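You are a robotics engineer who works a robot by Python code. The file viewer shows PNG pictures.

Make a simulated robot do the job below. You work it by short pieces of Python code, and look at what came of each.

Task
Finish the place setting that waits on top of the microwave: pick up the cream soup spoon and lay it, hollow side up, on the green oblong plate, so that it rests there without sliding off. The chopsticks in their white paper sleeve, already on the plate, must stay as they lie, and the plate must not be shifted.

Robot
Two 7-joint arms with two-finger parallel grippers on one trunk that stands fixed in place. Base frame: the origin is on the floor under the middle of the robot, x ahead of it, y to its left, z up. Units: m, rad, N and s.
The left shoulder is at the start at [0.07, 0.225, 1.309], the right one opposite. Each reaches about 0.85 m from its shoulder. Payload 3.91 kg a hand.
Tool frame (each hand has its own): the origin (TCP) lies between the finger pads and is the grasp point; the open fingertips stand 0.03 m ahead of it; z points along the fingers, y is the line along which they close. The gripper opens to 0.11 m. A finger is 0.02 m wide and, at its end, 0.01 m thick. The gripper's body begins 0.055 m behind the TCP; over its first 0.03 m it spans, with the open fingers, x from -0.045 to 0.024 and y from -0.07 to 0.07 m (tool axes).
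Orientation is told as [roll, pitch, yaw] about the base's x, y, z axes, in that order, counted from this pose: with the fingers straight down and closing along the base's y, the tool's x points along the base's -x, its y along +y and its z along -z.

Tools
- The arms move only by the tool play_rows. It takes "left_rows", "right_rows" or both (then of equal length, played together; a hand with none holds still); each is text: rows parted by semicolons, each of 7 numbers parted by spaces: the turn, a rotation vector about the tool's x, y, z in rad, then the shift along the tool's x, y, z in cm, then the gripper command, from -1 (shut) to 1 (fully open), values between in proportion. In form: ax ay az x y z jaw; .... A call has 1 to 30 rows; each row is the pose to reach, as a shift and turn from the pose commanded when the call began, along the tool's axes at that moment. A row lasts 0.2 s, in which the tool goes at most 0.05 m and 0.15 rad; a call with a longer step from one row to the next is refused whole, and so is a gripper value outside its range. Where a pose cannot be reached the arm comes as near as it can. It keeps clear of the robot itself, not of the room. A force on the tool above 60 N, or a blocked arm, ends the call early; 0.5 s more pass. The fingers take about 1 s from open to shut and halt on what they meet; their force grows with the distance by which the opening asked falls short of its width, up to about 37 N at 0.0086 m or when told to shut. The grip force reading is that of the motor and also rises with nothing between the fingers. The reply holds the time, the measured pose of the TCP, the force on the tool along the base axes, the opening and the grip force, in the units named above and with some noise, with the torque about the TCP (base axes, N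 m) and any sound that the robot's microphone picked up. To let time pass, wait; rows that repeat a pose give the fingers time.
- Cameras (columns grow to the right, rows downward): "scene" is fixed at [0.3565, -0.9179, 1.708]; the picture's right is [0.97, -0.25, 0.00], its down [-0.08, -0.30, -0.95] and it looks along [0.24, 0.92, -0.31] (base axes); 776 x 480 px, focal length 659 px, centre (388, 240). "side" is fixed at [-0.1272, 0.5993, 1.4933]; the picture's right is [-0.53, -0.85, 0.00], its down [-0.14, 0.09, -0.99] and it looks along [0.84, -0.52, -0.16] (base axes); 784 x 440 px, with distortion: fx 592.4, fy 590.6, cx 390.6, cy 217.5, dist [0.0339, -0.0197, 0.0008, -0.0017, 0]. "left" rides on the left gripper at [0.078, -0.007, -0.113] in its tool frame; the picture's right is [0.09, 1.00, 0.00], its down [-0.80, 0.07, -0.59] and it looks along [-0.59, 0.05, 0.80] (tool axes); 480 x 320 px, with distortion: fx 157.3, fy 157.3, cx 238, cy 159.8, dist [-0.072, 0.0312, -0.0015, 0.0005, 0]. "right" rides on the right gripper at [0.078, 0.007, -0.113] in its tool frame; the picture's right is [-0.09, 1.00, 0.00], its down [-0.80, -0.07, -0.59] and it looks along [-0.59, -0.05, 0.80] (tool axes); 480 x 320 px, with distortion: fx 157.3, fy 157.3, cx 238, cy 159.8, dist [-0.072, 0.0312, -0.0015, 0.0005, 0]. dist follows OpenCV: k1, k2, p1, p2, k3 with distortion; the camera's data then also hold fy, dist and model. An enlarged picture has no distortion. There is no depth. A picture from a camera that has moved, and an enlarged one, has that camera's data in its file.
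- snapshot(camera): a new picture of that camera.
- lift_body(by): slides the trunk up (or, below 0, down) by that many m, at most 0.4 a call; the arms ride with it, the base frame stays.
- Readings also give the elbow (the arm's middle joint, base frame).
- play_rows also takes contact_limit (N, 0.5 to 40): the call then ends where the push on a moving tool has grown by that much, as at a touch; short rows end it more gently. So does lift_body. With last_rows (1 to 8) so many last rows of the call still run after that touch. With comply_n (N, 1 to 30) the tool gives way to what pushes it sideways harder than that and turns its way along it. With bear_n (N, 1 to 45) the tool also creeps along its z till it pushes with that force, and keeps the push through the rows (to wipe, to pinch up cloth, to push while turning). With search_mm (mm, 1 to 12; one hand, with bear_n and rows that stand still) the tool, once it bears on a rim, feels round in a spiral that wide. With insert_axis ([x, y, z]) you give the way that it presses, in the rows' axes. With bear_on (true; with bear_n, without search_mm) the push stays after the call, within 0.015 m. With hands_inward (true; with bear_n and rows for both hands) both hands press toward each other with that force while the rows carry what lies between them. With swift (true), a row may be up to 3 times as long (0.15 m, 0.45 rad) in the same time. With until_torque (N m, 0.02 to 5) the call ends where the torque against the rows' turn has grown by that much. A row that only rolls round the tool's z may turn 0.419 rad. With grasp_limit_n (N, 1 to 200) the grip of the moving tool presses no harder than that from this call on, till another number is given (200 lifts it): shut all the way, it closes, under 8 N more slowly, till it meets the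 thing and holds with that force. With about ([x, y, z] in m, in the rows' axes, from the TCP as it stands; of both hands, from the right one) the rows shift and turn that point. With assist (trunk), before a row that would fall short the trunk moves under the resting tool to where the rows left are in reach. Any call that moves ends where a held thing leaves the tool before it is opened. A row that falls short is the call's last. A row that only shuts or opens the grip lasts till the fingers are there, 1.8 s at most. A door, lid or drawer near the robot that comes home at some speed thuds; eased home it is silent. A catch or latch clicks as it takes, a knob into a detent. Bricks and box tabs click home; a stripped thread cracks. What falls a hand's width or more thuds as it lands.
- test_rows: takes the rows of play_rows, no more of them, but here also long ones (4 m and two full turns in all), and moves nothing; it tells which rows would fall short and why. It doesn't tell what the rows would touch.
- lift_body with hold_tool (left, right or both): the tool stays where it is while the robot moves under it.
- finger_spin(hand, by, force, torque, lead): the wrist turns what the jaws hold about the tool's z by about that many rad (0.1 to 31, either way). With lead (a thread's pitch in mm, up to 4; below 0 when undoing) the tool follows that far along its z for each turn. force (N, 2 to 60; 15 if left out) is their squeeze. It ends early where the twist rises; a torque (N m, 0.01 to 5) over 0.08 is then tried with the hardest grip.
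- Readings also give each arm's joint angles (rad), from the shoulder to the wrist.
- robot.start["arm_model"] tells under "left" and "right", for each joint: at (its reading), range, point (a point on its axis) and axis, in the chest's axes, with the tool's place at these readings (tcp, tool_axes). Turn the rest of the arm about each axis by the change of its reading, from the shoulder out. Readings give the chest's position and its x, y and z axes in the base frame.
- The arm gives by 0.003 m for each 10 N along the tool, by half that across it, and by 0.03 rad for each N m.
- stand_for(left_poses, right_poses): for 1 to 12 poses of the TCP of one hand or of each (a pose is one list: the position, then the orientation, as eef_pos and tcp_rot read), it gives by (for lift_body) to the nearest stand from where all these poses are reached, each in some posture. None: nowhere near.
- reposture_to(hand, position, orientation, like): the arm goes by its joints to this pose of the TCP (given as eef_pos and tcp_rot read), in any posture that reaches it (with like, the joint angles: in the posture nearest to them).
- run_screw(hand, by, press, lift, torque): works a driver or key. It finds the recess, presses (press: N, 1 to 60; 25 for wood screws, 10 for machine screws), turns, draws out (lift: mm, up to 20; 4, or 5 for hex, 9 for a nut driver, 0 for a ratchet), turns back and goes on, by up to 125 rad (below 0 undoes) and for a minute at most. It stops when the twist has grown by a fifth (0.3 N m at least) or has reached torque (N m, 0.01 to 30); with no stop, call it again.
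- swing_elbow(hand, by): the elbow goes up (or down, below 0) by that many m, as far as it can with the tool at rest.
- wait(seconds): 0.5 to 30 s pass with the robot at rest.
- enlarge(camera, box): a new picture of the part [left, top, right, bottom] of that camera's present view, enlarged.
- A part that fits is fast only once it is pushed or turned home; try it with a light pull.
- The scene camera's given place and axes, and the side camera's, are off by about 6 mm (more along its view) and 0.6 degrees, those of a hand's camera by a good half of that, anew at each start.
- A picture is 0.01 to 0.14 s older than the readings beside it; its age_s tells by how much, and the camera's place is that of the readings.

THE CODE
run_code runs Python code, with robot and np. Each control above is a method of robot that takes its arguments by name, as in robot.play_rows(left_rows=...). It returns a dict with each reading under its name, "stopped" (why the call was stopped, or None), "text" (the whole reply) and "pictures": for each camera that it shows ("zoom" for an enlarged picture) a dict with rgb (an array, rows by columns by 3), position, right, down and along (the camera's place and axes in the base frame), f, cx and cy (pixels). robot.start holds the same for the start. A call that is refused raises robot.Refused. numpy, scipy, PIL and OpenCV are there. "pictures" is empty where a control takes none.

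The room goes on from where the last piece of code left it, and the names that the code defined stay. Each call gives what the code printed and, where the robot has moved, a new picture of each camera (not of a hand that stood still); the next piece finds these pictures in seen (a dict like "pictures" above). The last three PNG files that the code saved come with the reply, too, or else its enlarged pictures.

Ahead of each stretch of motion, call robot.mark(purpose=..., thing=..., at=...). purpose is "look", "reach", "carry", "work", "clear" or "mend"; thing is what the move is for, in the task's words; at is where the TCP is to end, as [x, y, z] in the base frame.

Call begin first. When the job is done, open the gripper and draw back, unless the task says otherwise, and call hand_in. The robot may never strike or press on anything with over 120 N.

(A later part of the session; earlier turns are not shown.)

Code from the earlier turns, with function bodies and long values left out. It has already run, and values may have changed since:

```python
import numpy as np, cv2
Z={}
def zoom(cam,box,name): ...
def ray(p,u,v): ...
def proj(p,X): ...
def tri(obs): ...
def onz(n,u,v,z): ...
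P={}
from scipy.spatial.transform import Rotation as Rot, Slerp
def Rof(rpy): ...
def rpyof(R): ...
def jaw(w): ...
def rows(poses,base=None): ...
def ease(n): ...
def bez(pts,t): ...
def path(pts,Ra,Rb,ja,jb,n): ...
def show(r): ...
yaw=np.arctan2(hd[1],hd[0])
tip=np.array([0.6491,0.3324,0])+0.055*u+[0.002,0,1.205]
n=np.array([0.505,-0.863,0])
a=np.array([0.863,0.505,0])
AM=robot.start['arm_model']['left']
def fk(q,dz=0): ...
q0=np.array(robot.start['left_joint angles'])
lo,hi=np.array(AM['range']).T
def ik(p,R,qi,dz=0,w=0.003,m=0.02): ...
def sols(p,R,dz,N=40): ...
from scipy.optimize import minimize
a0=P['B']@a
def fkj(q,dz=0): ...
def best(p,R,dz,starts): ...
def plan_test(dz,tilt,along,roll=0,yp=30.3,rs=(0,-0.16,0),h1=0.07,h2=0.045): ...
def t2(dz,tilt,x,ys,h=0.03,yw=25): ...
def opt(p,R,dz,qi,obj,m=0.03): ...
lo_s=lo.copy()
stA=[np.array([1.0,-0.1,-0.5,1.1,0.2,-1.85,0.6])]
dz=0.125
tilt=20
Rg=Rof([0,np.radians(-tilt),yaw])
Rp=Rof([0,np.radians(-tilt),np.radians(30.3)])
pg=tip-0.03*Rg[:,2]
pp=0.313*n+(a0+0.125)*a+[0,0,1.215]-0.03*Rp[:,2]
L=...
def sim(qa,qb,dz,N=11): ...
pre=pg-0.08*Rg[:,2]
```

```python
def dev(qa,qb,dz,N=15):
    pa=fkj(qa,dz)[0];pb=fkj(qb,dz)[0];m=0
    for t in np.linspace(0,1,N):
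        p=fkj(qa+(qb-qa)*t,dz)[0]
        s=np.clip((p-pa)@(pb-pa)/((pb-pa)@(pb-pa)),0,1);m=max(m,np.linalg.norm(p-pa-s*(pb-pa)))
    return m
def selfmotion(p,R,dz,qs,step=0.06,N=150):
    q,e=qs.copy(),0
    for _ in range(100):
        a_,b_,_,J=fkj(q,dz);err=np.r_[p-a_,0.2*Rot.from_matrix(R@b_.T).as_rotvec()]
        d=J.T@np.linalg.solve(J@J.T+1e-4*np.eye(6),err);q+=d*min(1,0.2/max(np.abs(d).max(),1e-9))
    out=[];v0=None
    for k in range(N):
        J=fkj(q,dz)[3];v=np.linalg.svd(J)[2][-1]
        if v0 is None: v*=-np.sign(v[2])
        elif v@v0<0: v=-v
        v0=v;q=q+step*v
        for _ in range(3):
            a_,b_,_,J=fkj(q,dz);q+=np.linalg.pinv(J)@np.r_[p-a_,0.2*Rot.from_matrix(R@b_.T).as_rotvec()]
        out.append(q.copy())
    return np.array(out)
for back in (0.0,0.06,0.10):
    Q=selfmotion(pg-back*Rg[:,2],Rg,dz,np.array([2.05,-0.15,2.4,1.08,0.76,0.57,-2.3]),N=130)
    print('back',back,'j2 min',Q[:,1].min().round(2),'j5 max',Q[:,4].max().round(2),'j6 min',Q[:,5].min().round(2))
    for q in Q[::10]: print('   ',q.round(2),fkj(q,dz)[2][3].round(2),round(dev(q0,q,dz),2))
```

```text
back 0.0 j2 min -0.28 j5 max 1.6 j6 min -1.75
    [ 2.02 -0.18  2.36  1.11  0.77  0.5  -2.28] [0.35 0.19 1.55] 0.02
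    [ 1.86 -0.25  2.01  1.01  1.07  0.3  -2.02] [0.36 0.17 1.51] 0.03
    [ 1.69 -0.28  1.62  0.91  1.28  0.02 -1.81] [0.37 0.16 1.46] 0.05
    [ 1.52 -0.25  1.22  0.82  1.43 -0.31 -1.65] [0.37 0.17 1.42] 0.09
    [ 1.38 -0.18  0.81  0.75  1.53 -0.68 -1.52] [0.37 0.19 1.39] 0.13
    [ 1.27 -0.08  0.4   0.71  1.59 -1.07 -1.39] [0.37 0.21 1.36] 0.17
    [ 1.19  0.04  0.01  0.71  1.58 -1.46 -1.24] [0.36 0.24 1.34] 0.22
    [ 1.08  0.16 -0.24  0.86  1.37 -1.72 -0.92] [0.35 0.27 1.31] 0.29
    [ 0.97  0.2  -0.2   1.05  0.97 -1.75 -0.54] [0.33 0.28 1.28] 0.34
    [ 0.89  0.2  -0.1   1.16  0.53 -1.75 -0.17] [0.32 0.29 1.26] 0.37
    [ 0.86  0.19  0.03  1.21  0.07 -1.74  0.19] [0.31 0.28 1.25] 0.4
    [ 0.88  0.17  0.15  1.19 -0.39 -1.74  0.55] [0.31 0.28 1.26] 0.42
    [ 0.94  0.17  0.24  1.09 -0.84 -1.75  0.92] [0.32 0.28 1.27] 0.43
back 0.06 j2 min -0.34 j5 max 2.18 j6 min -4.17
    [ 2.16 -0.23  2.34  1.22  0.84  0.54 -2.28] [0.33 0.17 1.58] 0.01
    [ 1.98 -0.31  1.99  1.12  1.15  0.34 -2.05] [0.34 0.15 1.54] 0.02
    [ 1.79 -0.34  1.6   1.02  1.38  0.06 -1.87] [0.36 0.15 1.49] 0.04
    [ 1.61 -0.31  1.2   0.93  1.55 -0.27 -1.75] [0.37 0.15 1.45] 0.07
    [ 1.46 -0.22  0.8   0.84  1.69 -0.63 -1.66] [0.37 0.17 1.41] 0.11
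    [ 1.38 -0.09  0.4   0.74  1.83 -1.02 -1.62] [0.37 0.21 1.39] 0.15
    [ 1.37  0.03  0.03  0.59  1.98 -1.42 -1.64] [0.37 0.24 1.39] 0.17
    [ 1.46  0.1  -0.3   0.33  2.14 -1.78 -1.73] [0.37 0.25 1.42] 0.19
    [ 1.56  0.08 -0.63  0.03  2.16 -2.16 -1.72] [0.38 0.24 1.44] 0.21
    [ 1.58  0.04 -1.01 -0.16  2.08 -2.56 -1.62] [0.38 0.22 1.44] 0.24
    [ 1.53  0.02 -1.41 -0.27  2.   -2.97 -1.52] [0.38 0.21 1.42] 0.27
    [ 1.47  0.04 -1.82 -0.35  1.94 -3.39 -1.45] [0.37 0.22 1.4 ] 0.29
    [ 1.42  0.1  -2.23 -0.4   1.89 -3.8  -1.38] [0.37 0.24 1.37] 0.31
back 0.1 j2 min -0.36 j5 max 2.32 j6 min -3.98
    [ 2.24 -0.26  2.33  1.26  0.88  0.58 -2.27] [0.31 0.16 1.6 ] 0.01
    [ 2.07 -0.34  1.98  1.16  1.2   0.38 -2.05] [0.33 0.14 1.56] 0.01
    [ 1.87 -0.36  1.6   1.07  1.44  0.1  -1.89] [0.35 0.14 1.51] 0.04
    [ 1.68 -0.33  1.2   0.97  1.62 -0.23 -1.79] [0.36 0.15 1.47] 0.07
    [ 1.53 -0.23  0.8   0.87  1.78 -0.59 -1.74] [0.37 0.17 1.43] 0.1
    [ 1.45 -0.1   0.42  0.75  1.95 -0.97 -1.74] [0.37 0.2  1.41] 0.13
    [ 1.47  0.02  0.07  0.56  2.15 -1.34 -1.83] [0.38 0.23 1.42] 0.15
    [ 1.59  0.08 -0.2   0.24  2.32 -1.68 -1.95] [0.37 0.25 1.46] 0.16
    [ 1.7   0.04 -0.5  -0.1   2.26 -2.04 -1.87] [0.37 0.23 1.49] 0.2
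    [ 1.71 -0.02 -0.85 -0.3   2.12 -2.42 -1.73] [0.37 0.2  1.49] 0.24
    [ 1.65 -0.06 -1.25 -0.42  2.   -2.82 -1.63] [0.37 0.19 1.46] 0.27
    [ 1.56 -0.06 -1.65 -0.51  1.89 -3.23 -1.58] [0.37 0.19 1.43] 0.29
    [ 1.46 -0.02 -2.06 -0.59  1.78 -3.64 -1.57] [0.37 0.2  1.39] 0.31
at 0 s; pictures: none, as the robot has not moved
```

```python
for px in [(200,111),(300,109),(365,108)]:
    print(onz('scene0',*px,1.556).round(2))
for tl,p in [(25,[0.655,0.335,1.34]),(27,[0.65,0.333,1.345]),(30,[0.645,0.33,1.35]),(30,[0.655,0.335,1.345])]:
    R=Rof([0,np.radians(-tl),yaw])
    for j5 in (0.3,0.7,1.0):
        q,e=opt(np.array(p),R,dz,np.array([1.1,0,-0.3-0.3*j5,1.0,j5,-1.8,0.5-0.8*j5]),lambda q:100*(q[4]-j5)**2,m=0.0)
        print(tl,p,q.round(2),round(e,4),round(dev(q0,q,dz),2))
    cam=dict(Z['left0']);cam['position']=np.array(p)+R@[0.078,-0.007,-0.113]
    for k,v in (('right',[0.09,1,0]),('down',[-0.8,0.07,-0.59]),('along',[-0.59,0.05,0.8])): cam[k]=R@v
    print('   spoon in hand camera',proj(cam,P['hend']).round(),proj(cam,P['junc']).round(),proj(cam,P['bowl']).round())
```

```text
[0.33 0.32 1.56]
[0.51 0.3  1.56]
[0.63 0.29 1.56]
25 [0.655, 0.335, 1.34] [ 0.92  0.26 -0.11  1.46  0.3  -1.97  0.06] 0.0 0.41
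25 [0.655, 0.335, 1.34] [ 0.96  0.35 -0.28  1.41  0.68 -2.01 -0.19] 0.0 0.4
25 [0.655, 0.335, 1.34] [ 0.96  0.35 -0.28  1.41  0.68 -2.01 -0.19] 0.0 0.4
   spoon in hand camera [243.  62.] [238. 114.] [236. 125.]
27 [0.65, 0.333, 1.345] [ 0.9   0.27 -0.11  1.51  0.3  -1.97  0.07] 0.0 0.41
27 [0.65, 0.333, 1.345] [ 0.95  0.36 -0.3   1.46  0.7  -2.01 -0.19] 0.0 0.4
27 [0.65, 0.333, 1.345] [ 0.95  0.36 -0.3   1.46  0.7  -2.01 -0.19] 0.0 0.4
   spoon in hand camera [243.  60.] [238. 111.] [236. 121.]
30 [0.645, 0.33, 1.35] [ 0.87  0.28 -0.12  1.57  0.3  -1.95  0.09] 0.0 0.42
30 [0.645, 0.33, 1.35] [ 0.92  0.38 -0.3   1.53  0.7  -1.99 -0.17] 0.0 0.41
30 [0.645, 0.33, 1.35] [ 0.94  0.41 -0.36  1.51  0.81 -2.01 -0.24] 0.0 0.41
   spoon in hand camera [243.  57.] [238. 107.] [237. 116.]
30 [0.655, 0.335, 1.345] [ 0.88  0.28 -0.12  1.53  0.3  -1.91  0.08] 0.0 0.41
30 [0.655, 0.335, 1.345] [ 0.93  0.36 -0.29  1.48  0.7  -1.95 -0.19] 0.0 0.4
30 [0.655, 0.335, 1.345] [ 0.99  0.42 -0.44  1.42  0.99 -2.01 -0.39] 0.0 0.39
   spoon in hand camera [244.  50.] [238. 104.] [237. 115.]
at 0 s; pictures: none, as the robot has not moved
```

```python
zoom('scene',[300,0,480,130],'sc_corner')
def objf(q):
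    p,R,pts,_=fkj(q,dz);r=rpyof(R)
    return dev(q0,q,dz,9)+2*np.sum((p-tgt)**2)*20+0.3*(r[0]**2+(r[2]-yaw)**2)+0.1*max(0,-r[1]-np.radians(tmax))**2*20
for tgt in (np.array([0.66,0.337,1.33]),np.array([0.69,0.35,1.32]),np.array([0.62,0.33,1.38])):
  for tmax in (30,45):
    for j6m in (-1.3,-1.55):
        B=list(zip(lo+0.03,hi-0.03));B[5]=(lo[5]+0.03,j6m);B[1]=(-0.25,1)
        s=minimize(objf,np.array([1.2,0.1,-0.1,0.85,1.35,-1.6,-1.0]),bounds=B,method='L-BFGS-B',options={'maxiter':60})
        q=s.x;p,R,pts,_=fkj(q,dz)
        print(tgt,tmax,j6m,q.round(2),p.round(3),np.degrees(rpyof(R)).round(),round(dev(q0,q,dz),3))
```

```text
sc_corner (480, 776, 3) {'position': array([ 0.3565, -0.9179,  1.708 ]), 'right': array([ 0.9675, -0.253 ,  0.    ]), 'down': array([-0.0796, -0.3044, -0.9492]), 'along': array([ 0.2401,  0.9183, -0.3147]), 'f': 2434.7, 'cx': 380.6, 'cy': 886.2, 'age_s': 0.09}
[0.66  0.337 1.33 ] 30 -1.3 [ 1.03  0.26 -0.17  1.23  1.44 -1.97 -1.11] [0.676 0.34  1.324] [-15. -31.  18.] 0.306
[0.66  0.337 1.33 ] 30 -1.55 [ 1.03  0.26 -0.17  1.23  1.44 -1.97 -1.11] [0.676 0.34  1.324] [-15. -31.  18.] 0.306
[0.66  0.337 1.33 ] 45 -1.3 [ 1.07 -0.25  0.54  1.47  1.44 -1.3  -1.75] [0.677 0.347 1.321] [-15. -49.  16.] 0.18
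[0.66  0.337 1.33 ] 45 -1.55 [ 0.99 -0.13  0.41  1.46  1.44 -1.55 -1.67] [0.673 0.344 1.322] [-19. -48.  14.] 0.212
[0.69 0.35 1.32] 30 -1.3 [ 1.26 -0.08  0.49  0.97  1.44 -1.3  -1.5 ] [0.718 0.358 1.309] [-16. -34.  21.] 0.179
[0.69 0.35 1.32] 30 -1.55 [ 1.21  0.03  0.25  0.96  1.44 -1.55 -1.39] [0.713 0.357 1.312] [-15. -32.  18.] 0.221
[0.69 0.35 1.32] 45 -1.3 [ 1.23 -0.23  0.78  1.29  1.44 -1.3  -1.95] [0.695 0.357 1.315] [-20. -48.  13.] 0.134
[0.69 0.35 1.32] 45 -1.55 [ 1.14 -0.1   0.58  1.24  1.44 -1.55 -1.83] [0.694 0.357 1.317] [-22. -46.  10.] 0.175
[0.62 0.33 1.38] 30 -1.3 [ 0.9  -0.06  0.42  1.69 -0.27 -1.98  0.14] [0.625 0.33  1.375] [-15. -32.  19.] 0.376
[0.62 0.33 1.38] 30 -1.55 [ 0.9  -0.06  0.42  1.69 -0.27 -1.98  0.14] [0.625 0.33  1.375] [-15. -32.  19.] 0.376
[0.62 0.33 1.38] 45 -1.3 [ 0.86  0.3  -0.12  1.66  1.44 -1.94 -1.12] [0.633 0.331 1.375] [-15. -47.  15.] 0.336
[0.62 0.33 1.38] 45 -1.55 [ 0.86  0.3  -0.12  1.66  1.44 -1.94 -1.12] [0.633 0.331 1.375] [-15. -47.  15.] 0.336
at 0 s; pictures: sc_corner.png
```

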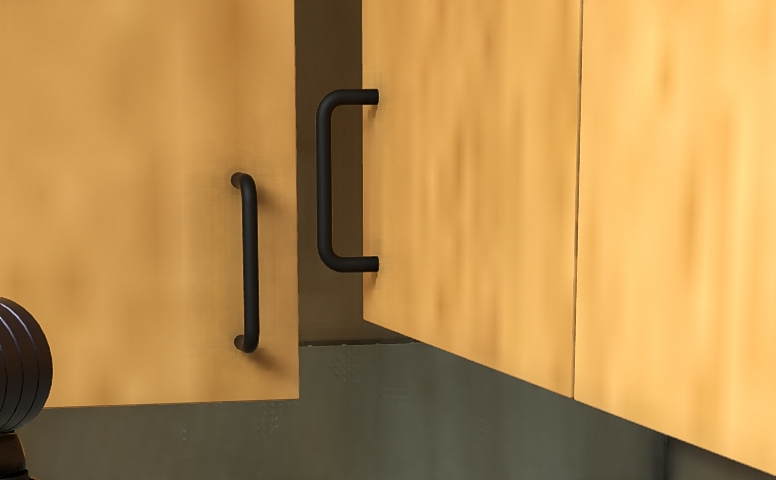

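```python
def onplane(nm,u_,v_,ax,val):
    o,d=ray(Z[nm],u_,v_);return o+d*(val-o[ax])/d[ax]
h=onplane('sc_corner',378,97,0,0.76)-onplane('sc_corner',378,264,0,0.76);print(h,onplane('sc_corner',378,264,0,0.76))
for y in (0.64,0.68,0.72): print(y,onplane('sc_corner',236,180,1,y)-onplane('sc_corner',240,343,1,y),onplane('sc_corner',298,399,1,y))
for dzz in (0.125,):
 for x,z in ((0.68,1.29),(0.70,1.29),(0.72,1.29),(0.70,1.27),(0.72,1.31)):
  for tl in (25,30,35,40,45):
    p=np.array([x,0.352+(x-0.695)*0.43,z]);R=Rof([0,np.radians(-tl),yaw])
    Q=selfmotion(p,R,dzz,np.array([2.05,-0.15,2.4,1.08,0.76,0.57,-2.3]),N=115)
    print(x,z,tl,'j2min %.2f j5max %.2f j6min %.2f j4min %.2f'%(Q[:,1].min(),Q[:,4].max(),Q[:,5].min(),Q[:,3].min()),Q[-1].round(2))
```

```text
[ 0.         -0.00013947  0.10149659] [0.76       0.63189868 1.59580927]
0.64 [-0.00069727  0.          0.10016713] [0.70852719 0.64       1.51123719]
0.68 [-0.00071517  0.          0.10273898] [0.7175657  0.68       1.50618519]
0.72 [-0.00073308  0.          0.10531083] [0.7266042  0.72       1.50113319]
0.68 1.29 25 j2min -0.40 j5max 2.30 j6min -3.43 j4min -0.37 [ 1.46  0.04 -1.87 -0.37  2.02 -3.43 -1.42]
0.68 1.29 30 j2min -0.48 j5max 2.58 j6min -3.05 j4min -0.42 [ 1.52 -0.04 -1.44 -0.42  2.19 -3.05 -1.6 ]
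0.68 1.29 35 j2min -0.55 j5max 3.56 j6min -1.97 j4min 0.28 [ 1.38  0.2   0.05  0.52  3.56 -1.87 -3.38]
0.68 1.29 40 j2min -0.61 j5max 1.62 j6min -1.61 j4min 1.27 [ 0.74  0.24  0.09  1.53 -0.59 -1.61  0.8 ]
0.68 1.29 45 j2min -0.67 j5max 1.43 j6min -1.53 j4min 1.40 [ 0.72  0.33  0.04  1.55 -0.83 -1.51  1.09]
0.7 1.29 25 j2min -0.31 j5max 1.67 j6min -1.80 j4min 0.71 [ 0.95  0.18  0.13  1.22 -0.4  -1.77  0.56]
0.7 1.29 30 j2min -0.40 j5max 1.64 j6min -1.71 j4min 0.89 [ 0.91  0.2   0.14  1.28 -0.56 -1.71  0.71]
0.7 1.29 35 j2min -0.47 j5max 1.55 j6min -1.64 j4min 1.06 [ 0.87  0.23  0.12  1.33 -0.75 -1.63  0.9 ]
0.7 1.29 40 j2min -0.54 j5max 1.44 j6min -1.56 j4min 1.20 [ 0.85  0.3   0.06  1.36 -0.91 -1.54  1.11]
0.7 1.29 45 j2min -0.60 j5max 1.31 j6min -1.48 j4min 1.32 [ 0.83  0.42 -0.06  1.4  -1.01 -1.41  1.33]
0.72 1.29 25 j2min -0.20 j5max 1.49 j6min -1.70 j4min 0.60 [ 1.08  0.23  0.16  1.   -0.8  -1.69  0.9 ]
0.72 1.29 30 j2min -0.31 j5max 1.46 j6min -1.65 j4min 0.80 [ 1.03  0.26  0.12  1.07 -0.9  -1.62  1.02]
0.72 1.29 35 j2min -0.40 j5max 1.41 j6min -1.58 j4min 0.96 [ 1.    0.31  0.05  1.13 -1.   -1.53  1.17]
0.72 1.29 40 j2min -0.47 j5max 1.32 j6min -1.51 j4min 1.10 [ 0.97  0.4  -0.08  1.19 -1.07 -1.4   1.34]
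0.72 1.29 45 j2min -0.53 j5max 1.21 j6min -1.44 j4min 1.22 [ 0.96  0.53 -0.26  1.26 -1.08 -1.25  1.51]
0.7 1.27 25 j2min -0.32 j5max 1.61 j6min -1.74 j4min 0.77 [ 0.93  0.18  0.16  1.2  -0.57 -1.73  0.7 ]
0.7 1.27 30 j2min -0.41 j5max 1.57 j6min -1.67 j4min 0.94 [ 0.89  0.21  0.15  1.26 -0.72 -1.67  0.86]
0.7 1.27 35 j2min -0.48 j5max 1.48 j6min -1.60 j4min 1.09 [ 0.86  0.26  0.11  1.3  -0.88 -1.58  1.04]
0.7 1.27 40 j2min -0.55 j5max 1.36 j6min -1.52 j4min 1.23 [ 0.83  0.35  0.01  1.34 -1.   -1.47  1.24]
0.7 1.27 45 j2min -0.61 j5max 1.23 j6min -1.44 j4min 1.34 [ 0.83  0.49 -0.16  1.39 -1.04 -1.32  1.45]
0.72 1.31 25 j2min -0.18 j5max 1.51 j6min -1.73 j4min 0.55 [ 1.1   0.21  0.16  1.01 -0.71 -1.73  0.82]
0.72 1.31 30 j2min -0.30 j5max 1.50 j6min -1.68 j4min 0.76 [ 1.05  0.24  0.14  1.09 -0.82 -1.67  0.93]
0.72 1.31 35 j2min -0.38 j5max 1.46 j6min -1.62 j4min 0.93 [ 1.01  0.28  0.09  1.15 -0.93 -1.59  1.07]
0.72 1.31 40 j2min -0.46 j5max 1.37 j6min -1.55 j4min 1.07 [ 0.98  0.35 -0.01  1.2  -1.03 -1.48  1.24]
0.72 1.31 45 j2min -0.53 j5max 1.27 j6min -1.47 j4min 1.20 [ 0.97  0.47 -0.16  1.27 -1.08 -1.34  1.42]
at 0 s; pictures: none, as the robot has not moved
```

```python
lo[:]=np.array(AM['range'])[:,0]
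p1=np.array([0.645,0.33,1.35]);R1=Rof([0,np.radians(-30),yaw])
q1,e=opt(p1,R1,0.125,np.array([0.9,0.33,-0.21,1.55,0.5,-1.96,-0.04]),lambda q:100*(q[4]-0.45)**2,m=0.0)
print(q1.round(3),e)
robot.mark(purpose='reach',thing='cream soup spoon',at=[round(float(v),3) for v in pg])
r=robot.lift_body(by=0.125);show(r)
try:
    r=robot.reposture_to(hand='left',position=p1.tolist(),orientation=rpyof(R1).tolist(),like=q1.tolist());show(r)
except robot.Refused as ex: print('refused',ex)
```

```text
[ 0.88   0.319 -0.187  1.56   0.45  -1.959 -0.009] 2.5550555274593534e-09
t: 2.1
left_eef_pos: [0.466, 0.3424, 1.4987]
left_tcp_rot: [-0.001, 0.001, 0.003]
left_force: [-0.1, -0.3, -0.5]
left_torque: [0.0, -0.01, -0.03]
left_grip_width: 0.1099
left_gripper_force: 0.0
left_joint angles: [2.768, -0.122, 2.363, 1.415, 1.466, 1.223, -2.402]
left_elbow: [0.1932, 0.2025, 1.7058]
right_eef_pos: [0.3088, -0.0025, 1.5856]
right_tcp_rot: [-0.003, 0.004, 0.003]
right_force: [0.7, -0.1, 0.9]
right_torque: [0.01, -0.01, -0.01]
right_grip_width: 0.11
right_gripper_force: 0.0
right_joint angles: [2.779, 0.232, -2.103, 1.501, 1.408, 2.007, -0.752]
right_elbow: [0.1856, -0.277, 1.7099]
trunk travel left (down, up): [-0.929, 0.011]
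chest position: [0.0044, -0.0006, 1.433]
chest axes: [[1.0, 0.0, -0.0037], [0.0, 1.0, -0.0008], [0.0037, 0.0008, 1.0]]
refused it found no way there; nothing moved
at 2 s; pictures: scene, right, left, side
```

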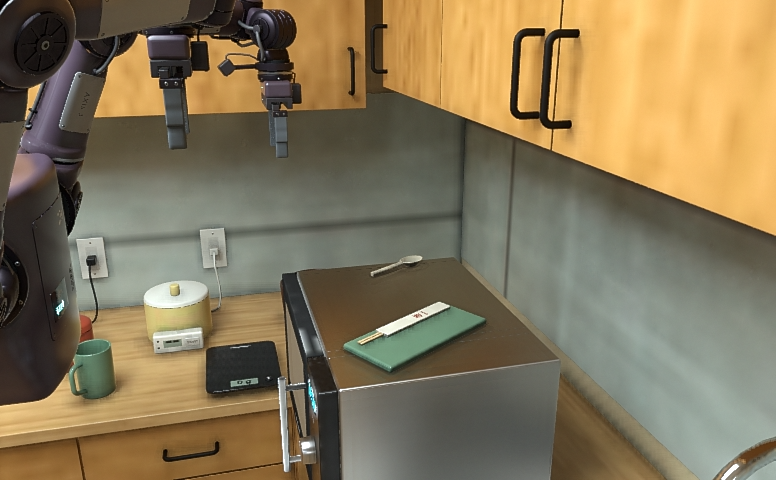

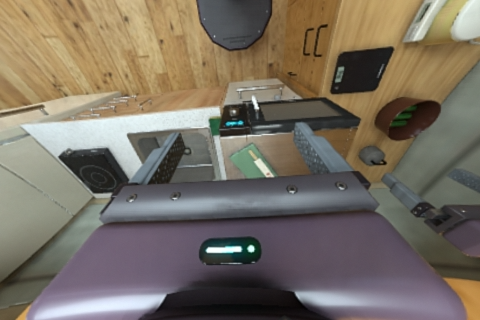

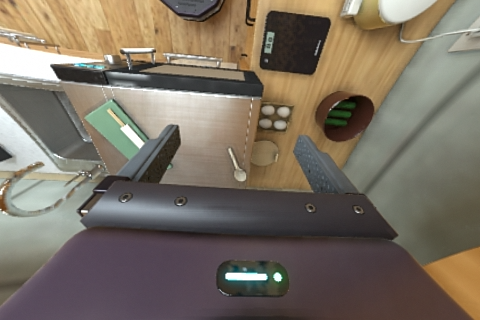

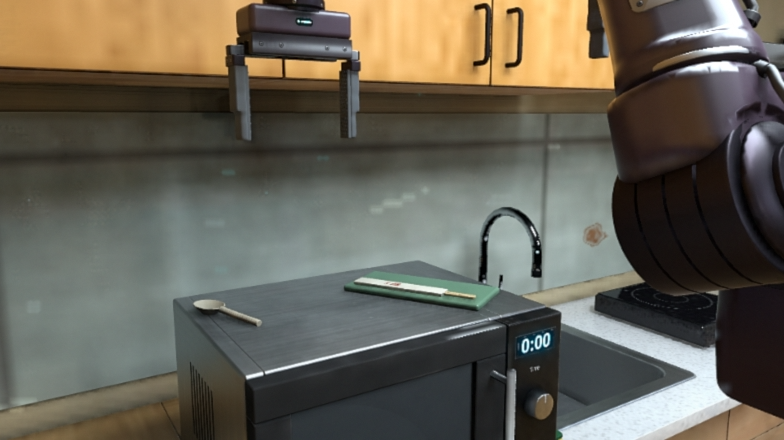

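```python
dz=0.125
q0=np.array(r['left_joint angles'])
def seg(qa,qb,N=11):
    F=[fkj(qa+(qb-qa)*t,dz) for t in np.linspace(0,1,N)]
    T=np.array([f[0] for f in F]);pa,pb=T[0],T[-1]
    s=np.clip((T-pa)@(pb-pa)/((pb-pa)@(pb-pa)),0,1)
    d=np.linalg.norm(T-pa-s[:,None]*(pb-pa),axis=1).max()
    Ln=np.linalg.norm(np.diff(T,axis=0),axis=1).sum()
    ang=sum(np.linalg.norm(Rot.from_matrix(a_[1].T@b_[1]).as_rotvec()) for a_,b_ in zip(F,F[1:]))
    return Ln,d,ang,T[:,2].min(),min(pa[2],pb[2])-T[:,2].min(),T[:,0].max()
Rg=Rof([0,np.radians(-20),yaw]);pg=tip-0.03*Rg[:,2]
hover=pg-0.04*Rg[:,2]
def cost2(x):
    qm,qa=x[:7],x[7:]
    s1=seg(q0,qm);s2=seg(qm,qa)
    p,R,_,_=fkj(qa,dz)
    rest=np.linalg.norm(p-hover);ra=np.linalg.norm(Rot.from_matrix(R.T@Rg).as_rotvec())
    c=s1[0]+s2[0]+1.2*rest+0.06*(s1[2]+s2[2]+1.5*ra)
    for s in (s1,s2): c+=200*(max(0,s[1]-0.16)**2+max(0,1.325-s[3])**2+max(0,s[4]-0.03)**2+max(0,s[5]-0.72)**2)
    return c
B1=list(zip(lo+0.03,hi-0.03));B1[1]=(-0.22,1)
B2=list(B1);B2[4]=(-0.5,1.0);B2[5]=(-1.97,-1.6)
res=[]
for qm in ([1.7,-0.2,1.3,0.9,1.4,-0.2,-1.8],[1.3,-0.1,0.5,0.9,1.43,-1.1,-1.5],[1.9,-0.1,1.0,0.6,1.4,-0.5,-1.5]):
    s=minimize(cost2,np.r_[qm,[1.0,0.3,-0.25,1.3,0.8,-1.95,-0.3]],bounds=B1+B2,method='L-BFGS-B',options={'maxiter':60})
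    qm,qa=s.x[:7],s.x[7:];res.append(s.x)
    print(round(s.fun,3))
    for q,sg in ((qm,seg(q0,qm)),(qa,seg(qm,qa))):
        p,R,_,_=fkj(q,dz);print('   ',q.round(2),p.round(3),np.degrees(rpyof(R)).round(),np.round(sg,3))
def cost1(qa):
    s=seg(q0,qa);p,R,_,_=fkj(qa,dz)
    rest=np.linalg.norm(p-hover);ra=np.linalg.norm(Rot.from_matrix(R.T@Rg).as_rotvec())
    return s[0]+rest+0.06*(s[2]+ra)+400*(max(0,s[1]-0.18)**2+max(0,1.325-s[3])**2+max(0,s[4]-0.03)**2+max(0,s[5]-0.72)**2)
for j5m,j6m in ((1.43,-1.6),(1.25,-1.6),(1.0,-1.6)):
    B=list(B1);B[4]=(-0.5,j5m);B[5]=(-1.97,j6m)
    s=minimize(cost1,np.array([1.1,0.3,-0.1,1.0,1.0,-1.7,-0.8]),bounds=B,method='L-BFGS-B',options={'maxiter':80})
    p,R,_,_=fkj(s.x,dz);print(round(s.fun,3),s.x.round(2),p.round(3),np.degrees(rpyof(R)).round(),np.round(seg(q0,s.x),3))
```

```text
0.59
    [ 1.57 -0.21  1.49  1.33  1.44 -1.34 -2.33] [0.689 0.375 1.332] [-65. -53.  47.] [0.294 0.016 1.448 1.332 0.    0.689]
    [ 1.32 -0.22  1.2   1.33  1.   -1.6  -1.7 ] [0.697 0.377 1.323] [-63. -51.  40.] [0.028 0.012 0.115 1.323 0.    0.697]
0.613
    [ 1.47 -0.2   1.39  1.34  1.44 -1.51 -2.  ] [0.682 0.379 1.329] [-76. -39.  57.] [0.305 0.027 1.6   1.329 0.    0.683]
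    [ 1.18 -0.22  0.96  1.39  0.81 -1.63 -1.  ] [0.694 0.372 1.322] [-60. -31.  46.] [0.037 0.014 0.275 1.322 0.    0.694]
0.59
    [ 1.58 -0.21  1.52  1.34  1.44 -1.33 -2.29] [0.688 0.373 1.332] [-69. -50.  51.] [0.291 0.014 1.461 1.332 0.    0.688]
    [ 1.33 -0.22  1.21  1.32  1.   -1.6  -1.63] [0.698 0.375 1.323] [-66. -47.  43.] [0.03  0.013 0.125 1.323 0.    0.698]
0.528 [ 1.5  -0.22  1.56  1.37  1.43 -1.6  -2.47] [0.679 0.363 1.324] [-86. -58.  62.] [0.295 0.018 1.634 1.324 0.    0.685]
0.554 [ 1.54 -0.22  1.66  1.37  1.25 -1.6  -2.39] [0.685 0.367 1.324] [-92. -60.  67.] [0.311 0.021 1.717 1.324 0.    0.697]
0.592 [ 1.61 -0.22  1.82  1.38  1.   -1.6  -2.32] [0.692 0.37  1.324] [-103.  -62.   78.] [0.334 0.026 1.843 1.324 0.    0.713]
at 2 s; pictures: none, as the robot has not moved
```

```python
def cost2(x):
    qm,qa=x[:7],x[7:]
    s1=seg(q0,qm,9);s2=seg(qm,qa,7)
    p,R,_,_=fkj(qa,dz)
    rest=np.linalg.norm(p-hover);ra=np.linalg.norm(Rot.from_matrix(R.T@Rg).as_rotvec())
    c=s1[0]+s2[0]+1.0*rest+0.2*(s1[2]+s2[2])+0.2*ra+3*ra**2
    for s in (s1,s2): c+=300*(max(0,s[1]-0.16)**2+max(0,1.315-s[3])**2+max(0,s[4]-0.03)**2+max(0,s[5]-0.73)**2)
    return c
res=[]
for j5m in (1.2,0.8):
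 B2=list(B1);B2[4]=(-0.5,j5m);B2[5]=(-1.97,-1.6)
 for qm in ([1.7,-0.2,1.3,0.9,1.4,-0.2,-1.8],[1.3,-0.1,0.5,0.9,1.43,-1.1,-1.5]):
    s=minimize(cost2,np.r_[qm,[1.0,0.3,-0.25,1.3,0.8,-1.95,-0.3]],bounds=B1+B2,method='L-BFGS-B',options={'maxiter':100})
    qm,qa=s.x[:7],s.x[7:];res.append(s.x)
    print(round(s.fun,3))
    for q,sg in ((qm,seg(q0,qm)),(qa,seg(qm,qa))):
        p,R,_,_=fkj(q,dz);print('   ',q.round(2),p.round(3),np.degrees(rpyof(R)).round(),np.round(sg,3))
```

```text
0.769
    [ 1.97  0.37  2.27  0.06  1.44  0.75 -1.9 ] [0.703 0.425 1.414] [ -0. -25.  11.] [0.278 0.035 0.479 1.414 0.    0.703]
    [ 1.75  0.13 -0.13  0.11  1.2  -1.6  -0.94] [0.705 0.393 1.397] [  0. -16.  23.] [0.133 0.054 0.495 1.38  0.017 0.732]
0.769
    [ 1.97  0.37  2.26  0.06  1.44  0.74 -1.9 ] [0.703 0.425 1.414] [ -0. -25.  11.] [0.279 0.035 0.48  1.414 0.    0.703]
    [ 1.75  0.13 -0.13  0.11  1.2  -1.6  -0.94] [0.705 0.393 1.397] [  0. -16.  23.] [0.133 0.054 0.494 1.381 0.017 0.732]
0.953
    [ 1.68  0.14  1.09  0.58  1.44 -0.71 -1.83] [0.7   0.481 1.341] [-12. -31.  21.] [0.38  0.092 1.05  1.341 0.    0.7  ]
    [ 1.35  0.27 -0.01  0.58  0.8  -1.6  -0.64] [0.72  0.46  1.314] [ -0. -20.  23.] [0.134 0.049 0.501 1.314 0.    0.732]
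0.959
    [ 1.6   0.12  1.04  0.72  1.44 -0.92 -1.91] [0.699 0.478 1.333] [-18. -35.  20.] [0.379 0.087 1.146 1.333 0.    0.699]
    [ 1.34  0.26 -0.01  0.59  0.8  -1.6  -0.63] [0.722 0.454 1.314] [ -1. -20.  23.] [0.123 0.046 0.509 1.314 0.    0.732]
at 2 s; pictures: none, as the robot has not moved
```

```python
cmd={'p':np.array(r['left_eef_pos']),'R':Rof(r['left_tcp_rot'])}
Rp=Rof([0,np.radians(-20),np.radians(30.3)]);pp=0.313*n+(a0+0.125)*a+[0,0,1.215]-0.03*Rp[:,2]
def t3(pm,rpy):
    Rm=Rof(np.radians(rpy))
    ps=path([cmd['p'],pm],cmd['R'],Rm,1,0,8)+path([pm,hover],Rm,Rg,0,0,6)+[(pg,Rg,0)]
    ps+=path([pg,pg+[0,0,0.06],pp+[0,0,0.045],pp+[0,0,0.015]],Rg,Rp,0,0,12)+[(pp,Rp,0)]
    return robot.test_rows(left_rows=rows(ps))['text']
for pm,rpy in [([0.66,0.335,1.33],[0,-20,23]),([0.68,0.35,1.32],[-20,-35,20]),([0.68,0.35,1.32],[-35,-35,25]),([0.68,0.35,1.32],[-50,-40,35]),([0.68,0.35,1.32],[20,-35,25]),([0.68,0.35,1.32],[0,-50,23]),([0.68,0.36,1.325],[-76,-39,57])]:
    print(pm,rpy,t3(np.array(pm),rpy)[:230])
```

```text
[0.66, 0.335, 1.33] [0, -20, 23] left hand would fall short: row 20, 21, 22, 23, 24, 25, 26, 27, 28 (row 20: the arm would meet the robot's body; short by 0.023 m and 0.0 rad; another posture of the arm reaches the last pose; with assist the robot looks for a pla
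[0.68, 0.35, 1.32] [-20, -35, 20] left hand would fall short: row 20, 21, 22, 23, 24, 25, 26, 27, 28 (row 20: the arm would meet the robot's body; short by 0.016 m and 0.0 rad; another posture of the arm reaches the last pose; with assist the robot looks for a pla
[0.68, 0.35, 1.32] [-35, -35, 25] left hand would fall short: row 20, 21, 22, 23, 24, 25, 26, 27, 28 (row 20: the arm would meet the robot's body; short by 0.034 m and 0.0 rad; another posture of the arm reaches the last pose; with assist the robot looks for a pla
[0.68, 0.35, 1.32] [-50, -40, 35] left hand would fall short: row 20, 21, 22, 23, 24, 25, 26, 27, 28 (row 20: the arm would meet the robot's body; short by 0.033 m and 0.0 rad; another posture of the arm reaches the last pose; with assist the robot looks for a pla
[0.68, 0.35, 1.32] [20, -35, 25] left hand would fall short: row 4, 5, 6, 7, 8, 9, 10, 11, 12, 20, 21, 22, 23, 24, 25, 26, 27, 28 (row 4: the arm would meet the robot's body; short by 0.018 m and 0.052 rad; another posture of the arm reaches the last pose; with a
[0.68, 0.35, 1.32] [0, -50, 23] left hand would fall short: row 5, 6, 7, 8, 9, 10, 11, 12, 20, 21, 22, 23, 24, 25, 26, 27, 28 (row 5: the arm would meet the robot's body; short by 0.019 m and 0.07 rad; another posture of the arm reaches the last pose; with assis
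[0.68, 0.36, 1.325] [-76, -39, 57] left hand would fall short: row 20, 21, 22, 23, 24, 25, 26, 27, 28 (row 20: the arm would meet the robot's body; short by 0.034 m and 0.0 rad; another posture of the arm reaches the last pose; with assist the robot looks for a pla
at 2 s; pictures: scene, side
```

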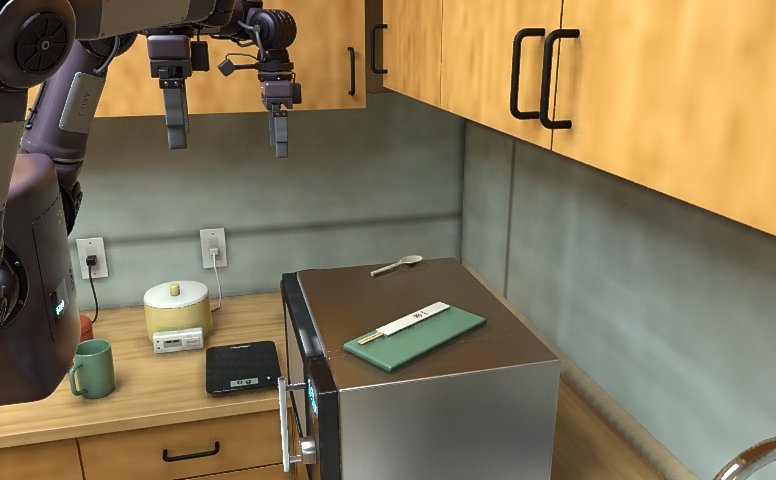

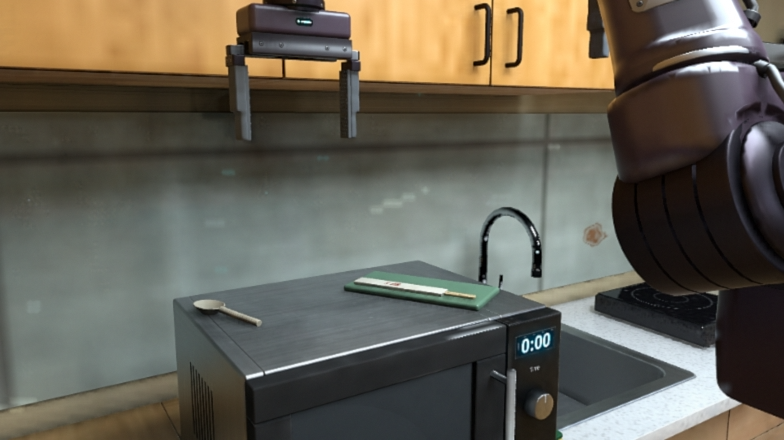

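```python
pre=pg-0.065*Rg[:,2];print(pre)
for j5 in (0.6,0.85):
    qa,e=opt(pre,Rg,dz,np.array([1.0,0.3,-0.25,1.3,j5,-1.95,-0.3]),lambda q:100*(q[4]-j5)**2,m=0.02)
    def c3(qm):
        s1=seg(q0,qm,9);s2=seg(qm,qa,7)
        c=s1[0]+s2[0]+0.15*(s1[2]+s2[2])
        for s in (s1,s2): c+=300*(max(0,s[1]-0.15)**2+max(0,1.295-s[3])**2+max(0,s[4]-0.02)**2+max(0,s[5]-0.73)**2)
        return c
    B=list(B1);B[3]=(0.55,2);B[4]=(-1,1.40);B[1]=(-0.2,1)
    s=minimize(c3,np.array([1.3,-0.05,0.55,0.9,1.39,-1.25,-1.55]),bounds=B,method='L-BFGS-B',options={'maxiter':100})
    qm=s.x;print(j5,round(s.fun,3),e)
    for q,sg in ((qm,seg(q0,qm)),(qa,seg(qm,qa))):
        p,R,_,_=fkj(q,dz);print('   ',q.round(2),p.round(3),np.degrees(rpyof(R)).round(),np.round(sg,3))
sim(q0,qm,dz);sim(qm,qa,dz,6)
```

```text
[0.67176896 0.34131113 1.2942708 ]
0.6 0.918 8.73099688858347e-11
    [ 1.43 -0.07  0.87  1.01  1.4  -1.18 -1.77] [0.713 0.414 1.343] [-26. -41.  25.] [0.4   0.111 1.442 1.343 0.    0.713]
    [ 0.95  0.27 -0.2   1.27  0.6  -1.93 -0.18] [0.672 0.341 1.294] [ -0. -20.  23.] [0.202 0.049 0.685 1.294 0.    0.714]
0.85 0.915 4.3548965106601315e-10
    [ 1.48 -0.08  0.86  0.96  1.4  -1.03 -1.73] [0.719 0.414 1.354] [-19. -40.  24.] [0.398 0.113 1.381 1.354 0.    0.719]
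    [ 0.99  0.31 -0.3   1.22  0.85 -1.96 -0.37] [0.672 0.341 1.294] [  0. -20.  23.] [0.216 0.052 0.648 1.294 0.    0.719]
0.0 tcp [0.47 0.34 1.5 ] z [ 0. -0. -1.] elbow [0.2 0.2 1.7] wrist [0.47 0.34 1.69] dev 0.0
0.1 tcp [0.5  0.37 1.48] z [ 0.1  -0.04 -0.99] elbow [0.23 0.21 1.69] wrist [0.48 0.38 1.66] dev 0.02
0.2 tcp [0.53 0.4  1.46] z [ 0.21 -0.04 -0.98] elbow [0.26 0.21 1.67] wrist [0.49 0.41 1.64] dev 0.04
0.3 tcp [0.55 0.43 1.45] z [ 0.32  0.   -0.95] elbow [0.29 0.21 1.64] wrist [0.49 0.43 1.63] dev 0.07
0.4 tcp [0.58 0.46 1.44] z [ 0.41  0.07 -0.91] elbow [0.31 0.21 1.62] wrist [0.5  0.45 1.61] dev 0.09
0.5 tcp [0.6  0.49 1.43] z [ 0.5   0.12 -0.86] elbow [0.33 0.22 1.59] wrist [0.51 0.46 1.6 ] dev 0.11
0.6 tcp [0.63 0.5  1.43] z [ 0.57  0.16 -0.8 ] elbow [0.35 0.22 1.56] wrist [0.52 0.47 1.58] dev 0.11
0.7 tcp [0.65 0.5  1.42] z [ 0.64  0.17 -0.75] elbow [0.36 0.22 1.52] wrist [0.53 0.47 1.57] dev 0.11
0.8 tcp [0.68 0.48 1.41] z [ 0.68  0.13 -0.72] elbow [0.37 0.22 1.49] wrist [0.55 0.46 1.55] dev 0.09
0.9 tcp [0.7  0.45 1.39] z [ 0.7   0.06 -0.71] elbow [0.37 0.22 1.45] wrist [0.57 0.44 1.52] dev 0.05
1.0 tcp [0.72 0.41 1.35] z [ 0.69 -0.05 -0.72] elbow [0.38 0.22 1.42] wrist [0.59 0.42 1.49] dev 0.0
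0.0 tcp [0.72 0.41 1.35] z [ 0.69 -0.05 -0.72] elbow [0.38 0.22 1.42] wrist [0.59 0.42 1.49] dev 0.0
0.2 tcp [0.72 0.44 1.38] z [ 0.73  0.02 -0.68] elbow [0.37 0.24 1.39] wrist [0.58 0.44 1.51] dev 0.04
0.4 tcp [0.72 0.44 1.4 ] z [ 0.73  0.04 -0.68] elbow [0.37 0.26 1.36] wrist [0.58 0.43 1.53] dev 0.05
0.6 tcp [0.71 0.42 1.39] z [ 0.67  0.05 -0.74] elbow [0.36 0.27 1.34] wrist [0.59 0.41 1.53] dev 0.04
0.8 tcp [0.7  0.38 1.35] z [ 0.53  0.07 -0.84] elbow [0.34 0.29 1.31] wrist [0.6  0.37 1.51] dev 0.02
1.0 tcp [0.67 0.34 1.29] z [ 0.31  0.14 -0.94] elbow [0.33 0.31 1.29] wrist [0.61 0.32 1.47] dev 0.0
at 2 s; pictures: none, as the robot has not moved
```

```python
for x,z,tl in [(0.725,1.29,28),(0.73,1.29,28),(0.735,1.29,28),(0.74,1.29,28),(0.73,1.29,31),(0.735,1.29,31),(0.74,1.29,31),(0.745,1.29,31),(0.73,1.28,28),(0.73,1.30,30),(0.74,1.30,30),(0.725,1.285,25),(0.73,1.285,25)]:
    p=np.array([x,0.352+(x-0.695)*0.43,z]);R=Rof([0,np.radians(-tl),yaw])
    Q=selfmotion(p,R,dz,np.array([2.05,-0.15,2.4,0.9,0.76,0.57,-2.3]),N=105)
    ps=path([cmd['p'],[0.62,0.34,1.42],p],cmd['R'],R,1,jaw(0.04),14)
    t=robot.test_rows(left_rows=rows(ps))['text']
    print(x,z,tl,'j2min %.2f j5max %.2f j6min %.2f j4min %.2f'%(Q[:,1].min(),Q[:,4].max(),Q[:,5].min(),Q[:,3].min()),fkj(Q[0],dz)[2][3].round(2),t[:120])
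```

```text
0.725 1.29 28 j2min -0.24 j5max 1.44 j6min -1.66 j4min 0.69 [0.35 0.19 1.56] every row is in reach
0.73 1.29 28 j2min -0.22 j5max 1.41 j6min -1.64 j4min 0.64 [0.35 0.2  1.56] every row is in reach
0.735 1.29 28 j2min -0.19 j5max 1.39 j6min -1.62 j4min 0.60 [0.35 0.2  1.55] every row is in reach
0.74 1.29 28 j2min -0.15 j5max 1.36 j6min -1.61 j4min 0.54 [0.35 0.21 1.55] every row is in reach
0.73 1.29 31 j2min -0.28 j5max 1.39 j6min -1.61 j4min 0.76 [0.34 0.18 1.56] every row is in reach
0.735 1.29 31 j2min -0.25 j5max 1.37 j6min -1.59 j4min 0.72 [0.35 0.19 1.55] every row is in reach
0.74 1.29 31 j2min -0.23 j5max 1.34 j6min -1.57 j4min 0.68 [0.35 0.19 1.55] every row is in reach
0.745 1.29 31 j2min -0.20 j5max 1.32 j6min -1.56 j4min 0.64 [0.35 0.2  1.55] every row is in reach
0.73 1.28 28 j2min -0.22 j5max 1.40 j6min -1.62 j4min 0.66 [0.35 0.19 1.55] every row is in reach
0.73 1.3 30 j2min -0.25 j5max 1.42 j6min -1.63 j4min 0.71 [0.34 0.19 1.56] every row is in reach
0.74 1.3 30 j2min -0.20 j5max 1.36 j6min -1.60 j4min 0.62 [0.35 0.2  1.55] every row is in reach
0.725 1.285 25 j2min -0.18 j5max 1.45 j6min -1.68 j4min 0.57 [0.35 0.2  1.55] every row is in reach
0.73 1.285 25 j2min -0.14 j5max 1.41 j6min -1.66 j4min 0.51 [0.35 0.21 1.55] every row is in reach
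at 2 s; pictures: scene, side
```

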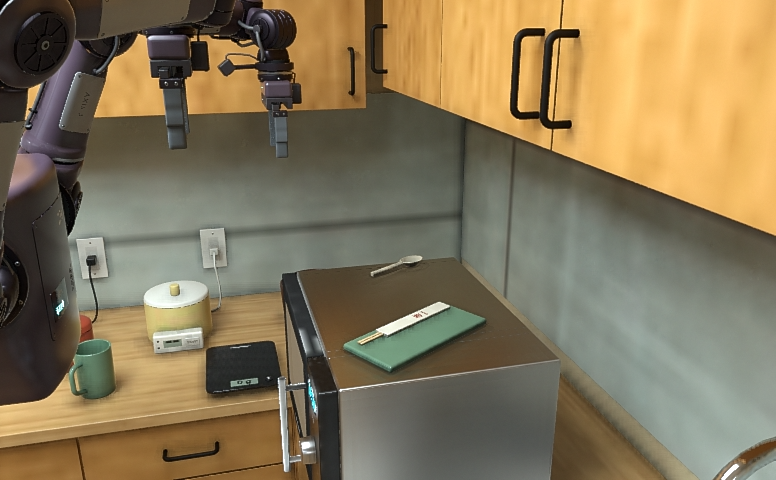

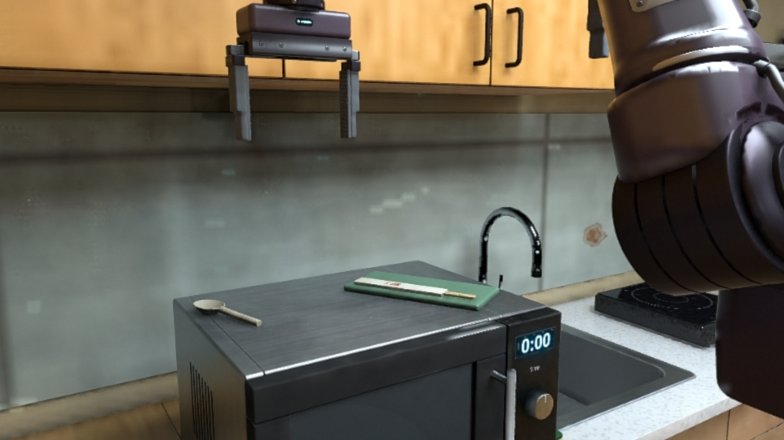

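```python
zoom('left',[205,135,275,190],'l1_spoon')
zoom('left',[70,90,170,170],'l1_plate')
pw=np.array([0.735,0.369,1.29]);Rw=Rof([0,np.radians(-28),yaw])
ps=path([cmd['p'],[0.62,0.34,1.42],pw],cmd['R'],Rw,1,jaw(0.036),13)
print(np.max(np.linalg.norm(np.diff([cmd['p']]+[p[0] for p in ps],axis=0),axis=1)))
def play(ps,**k):
    r=robot.play_rows(left_rows=rows(ps),**k)
    print('stopped:',r['stopped']);print('\n'.join(l for l in r['text'].split('\n') if not l.startswith('right')))
    if r['stopped'] is None: cmd['p']=np.array(ps[-1][0]);cmd['R']=ps[-1][1]
    else: cmd['p']=np.array(r['left_eef_pos']);cmd['R']=Rof(r['left_tcp_rot'])
    return r
robot.mark(purpose='reach',thing='cream soup spoon',at=[round(float(v),3) for v in pg])
r=play(ps)
```

```text
l1_spoon (320, 480, 3) {'position': array([0.3877, 0.3358, 1.6112]), 'right': array([-0.0888,  0.996 , -0.002 ]), 'down': array([0.8028, 0.0728, 0.5918]), 'along': array([ 0.5895,  0.051 , -0.8061]), 'f': 908.8, 'cx': 228.3, 'cy': 143.9, 'age_s': 0.022}
l1_plate (320, 480, 3) {'position': array([0.3877, 0.3358, 1.6112]), 'right': array([-0.0888,  0.996 , -0.002 ]), 'down': array([0.8028, 0.0728, 0.5918]), 'along': array([ 0.5895,  0.051 , -0.8061]), 'f': 604.6, 'cx': 709.9, 'cy': 277.7, 'age_s': 0.022}
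0.04116362926813996
stopped: None
t: 6.3
left_eef_pos: [0.7326, 0.3657, 1.291]
left_tcp_rot: [0.003, -0.488, 0.404]
left_force: [0.4, 0.0, -0.4]
left_torque: [0.01, -0.01, 0.02]
left_grip_width: 0.0362
left_gripper_force: 0.0
left_joint angles: [2.005, -0.169, 2.225, 0.963, 0.827, 0.45, -2.176]
left_elbow: [0.3446, 0.1902, 1.546]
left joints allow a turn about the tool's z of: [1.396, -5.411]
trunk travel left (down, up): [-0.929, 0.011]
chest position: [0.0064, 0.0006, 1.4339]
chest axes: [[1.0, 0.0, -0.0044], [0.0, 1.0, -0.0007], [0.0044, 0.0007, 1.0]]
at 6 s; pictures: scene, left, side, l1_spoon.png, l1_plate.png
```

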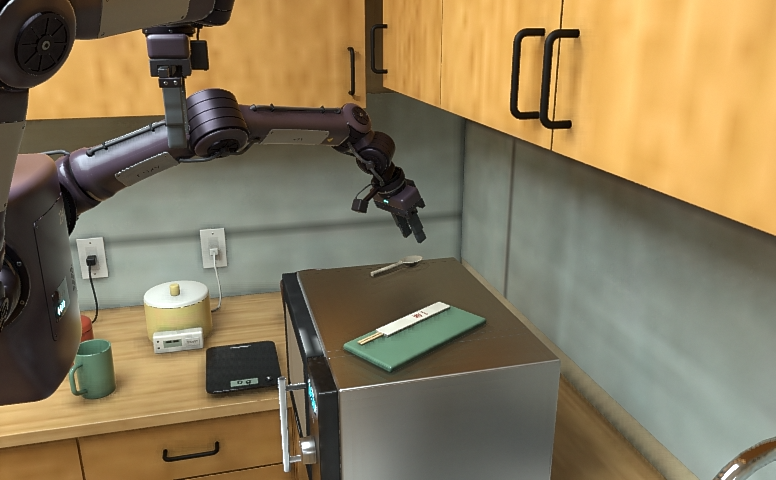

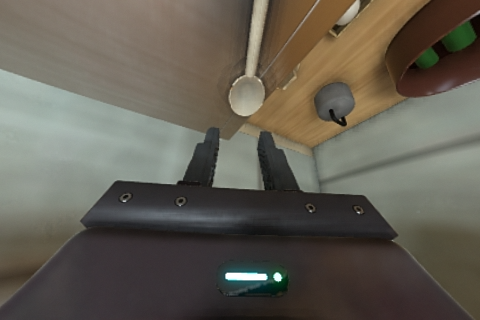

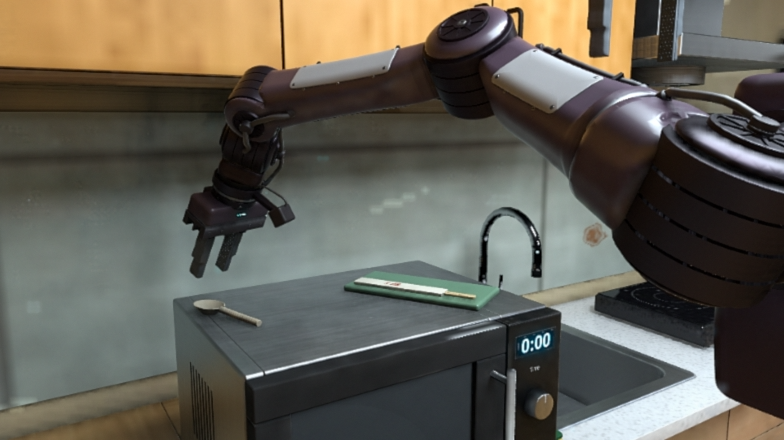

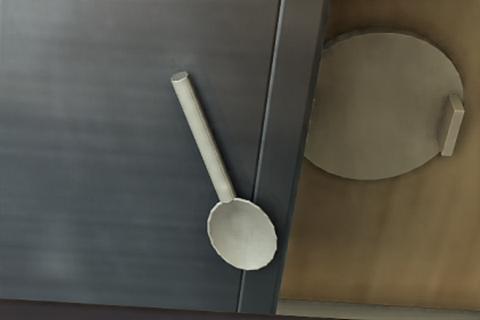

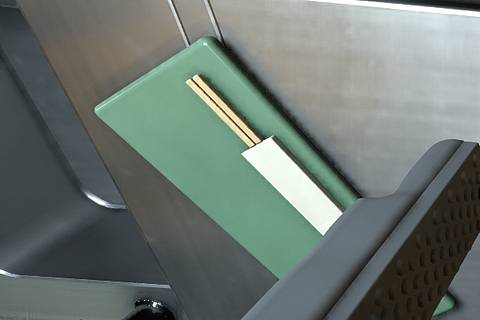

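```python
qn=np.array(r['left_joint angles']);pn,Rn,ptsn,_=fkj(qn,dz);print(pn,r['left_eef_pos'],ptsn[3])
Q=selfmotion(pn,Rn,dz,qn.copy(),N=110)
print('j2min %.2f j5max %.2f j6min %.2f'%(Q[:,1].min(),Q[:,4].max(),Q[:,5].min()))
for q in Q[::8]: print(q.round(2),fkj(q,dz)[2][3].round(3))
k=np.argmin(np.abs(Q[40:,4]-0.45))+40
by=float(fkj(Q[k],dz)[2][3][2]-ptsn[3][2]);print(by)
if Q[:,1].min()>-0.27 and Q[:,4].max()<1.45:
    r=robot.swing_elbow(hand='left',by=round(by,3));show(r)
```

```text
[0.73248098 0.36586061 1.29166744] [0.7326, 0.3657, 1.291] [0.35092097 0.19113392 1.54572668]
j2min -0.21 j5max 1.40 j6min -1.63
[ 1.99 -0.18  2.19  0.95  0.86  0.43 -2.15] [0.352 0.19  1.542]
[ 1.87 -0.21  1.9   0.86  1.07  0.25 -1.93] [0.361 0.183 1.513]
[ 1.75 -0.21  1.59  0.77  1.22  0.03 -1.75] [0.368 0.182 1.483]
[ 1.63 -0.19  1.26  0.7   1.32 -0.24 -1.59] [0.372 0.187 1.456]
[ 1.53 -0.16  0.93  0.65  1.38 -0.53 -1.46] [0.374 0.195 1.431]
[ 1.43 -0.11  0.6   0.63  1.4  -0.83 -1.32] [0.374 0.206 1.407]
[ 1.34 -0.04  0.29  0.66  1.38 -1.13 -1.17] [0.372 0.221 1.381]
[ 1.24  0.05  0.02  0.74  1.27 -1.4  -0.95] [0.365 0.242 1.353]
[ 1.14  0.13 -0.11  0.88  1.02 -1.55 -0.66] [0.354 0.264 1.326]
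[ 1.07  0.18 -0.12  1.    0.7  -1.61 -0.34] [0.343 0.278 1.306]
[ 1.02  0.21 -0.07  1.07  0.34 -1.63 -0.04] [0.336 0.286 1.295]
[ 1.01  0.22 -0.    1.1  -0.02 -1.63  0.27] [0.333 0.292 1.292]
[ 1.03  0.23  0.06  1.07 -0.38 -1.63  0.57] [0.335 0.297 1.297]
[ 1.08  0.26  0.08  0.99 -0.74 -1.61  0.88] [0.339 0.305 1.311]
-0.2488769231054495
t: 9.4
left_eef_pos: [0.7327, 0.3655, 1.2898]
left_tcp_rot: [0.003, -0.488, 0.404]
left_force: [-0.8, -1.1, -0.5]
left_torque: [0.01, -0.03, 0.03]
left_grip_width: 0.0362
left_gripper_force: 0.0
left_joint angles: [1.33, -0.021, 0.236, 0.66, 1.367, -1.182, -1.134]
left_elbow: [0.3662, 0.2218, 1.3785]
left hand out of reach, approached as far as the arm can: row 1
right_eef_pos: [0.3077, -0.0014, 1.5851]
right_tcp_rot: [-0.003, 0.002, 0.003]
right_force: [-1.3, -0.2, 0.3]
right_torque: [-0.03, -0.04, -0.01]
right_grip_width: 0.11
right_gripper_force: 0.1
right_joint angles: [2.787, 0.236, -2.101, 1.503, 1.393, 2.004, -0.766]
right_elbow: [0.1821, -0.2752, 1.7049]
trunk travel left (down, up): [-0.929, 0.011]
chest position: [0.0068, 0.0008, 1.4324]
chest axes: [[1.0, 0.0, -0.0045], [0.0, 1.0, -0.0007], [0.0045, 0.0007, 1.0]]
at 9 s; pictures: scene, side
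```

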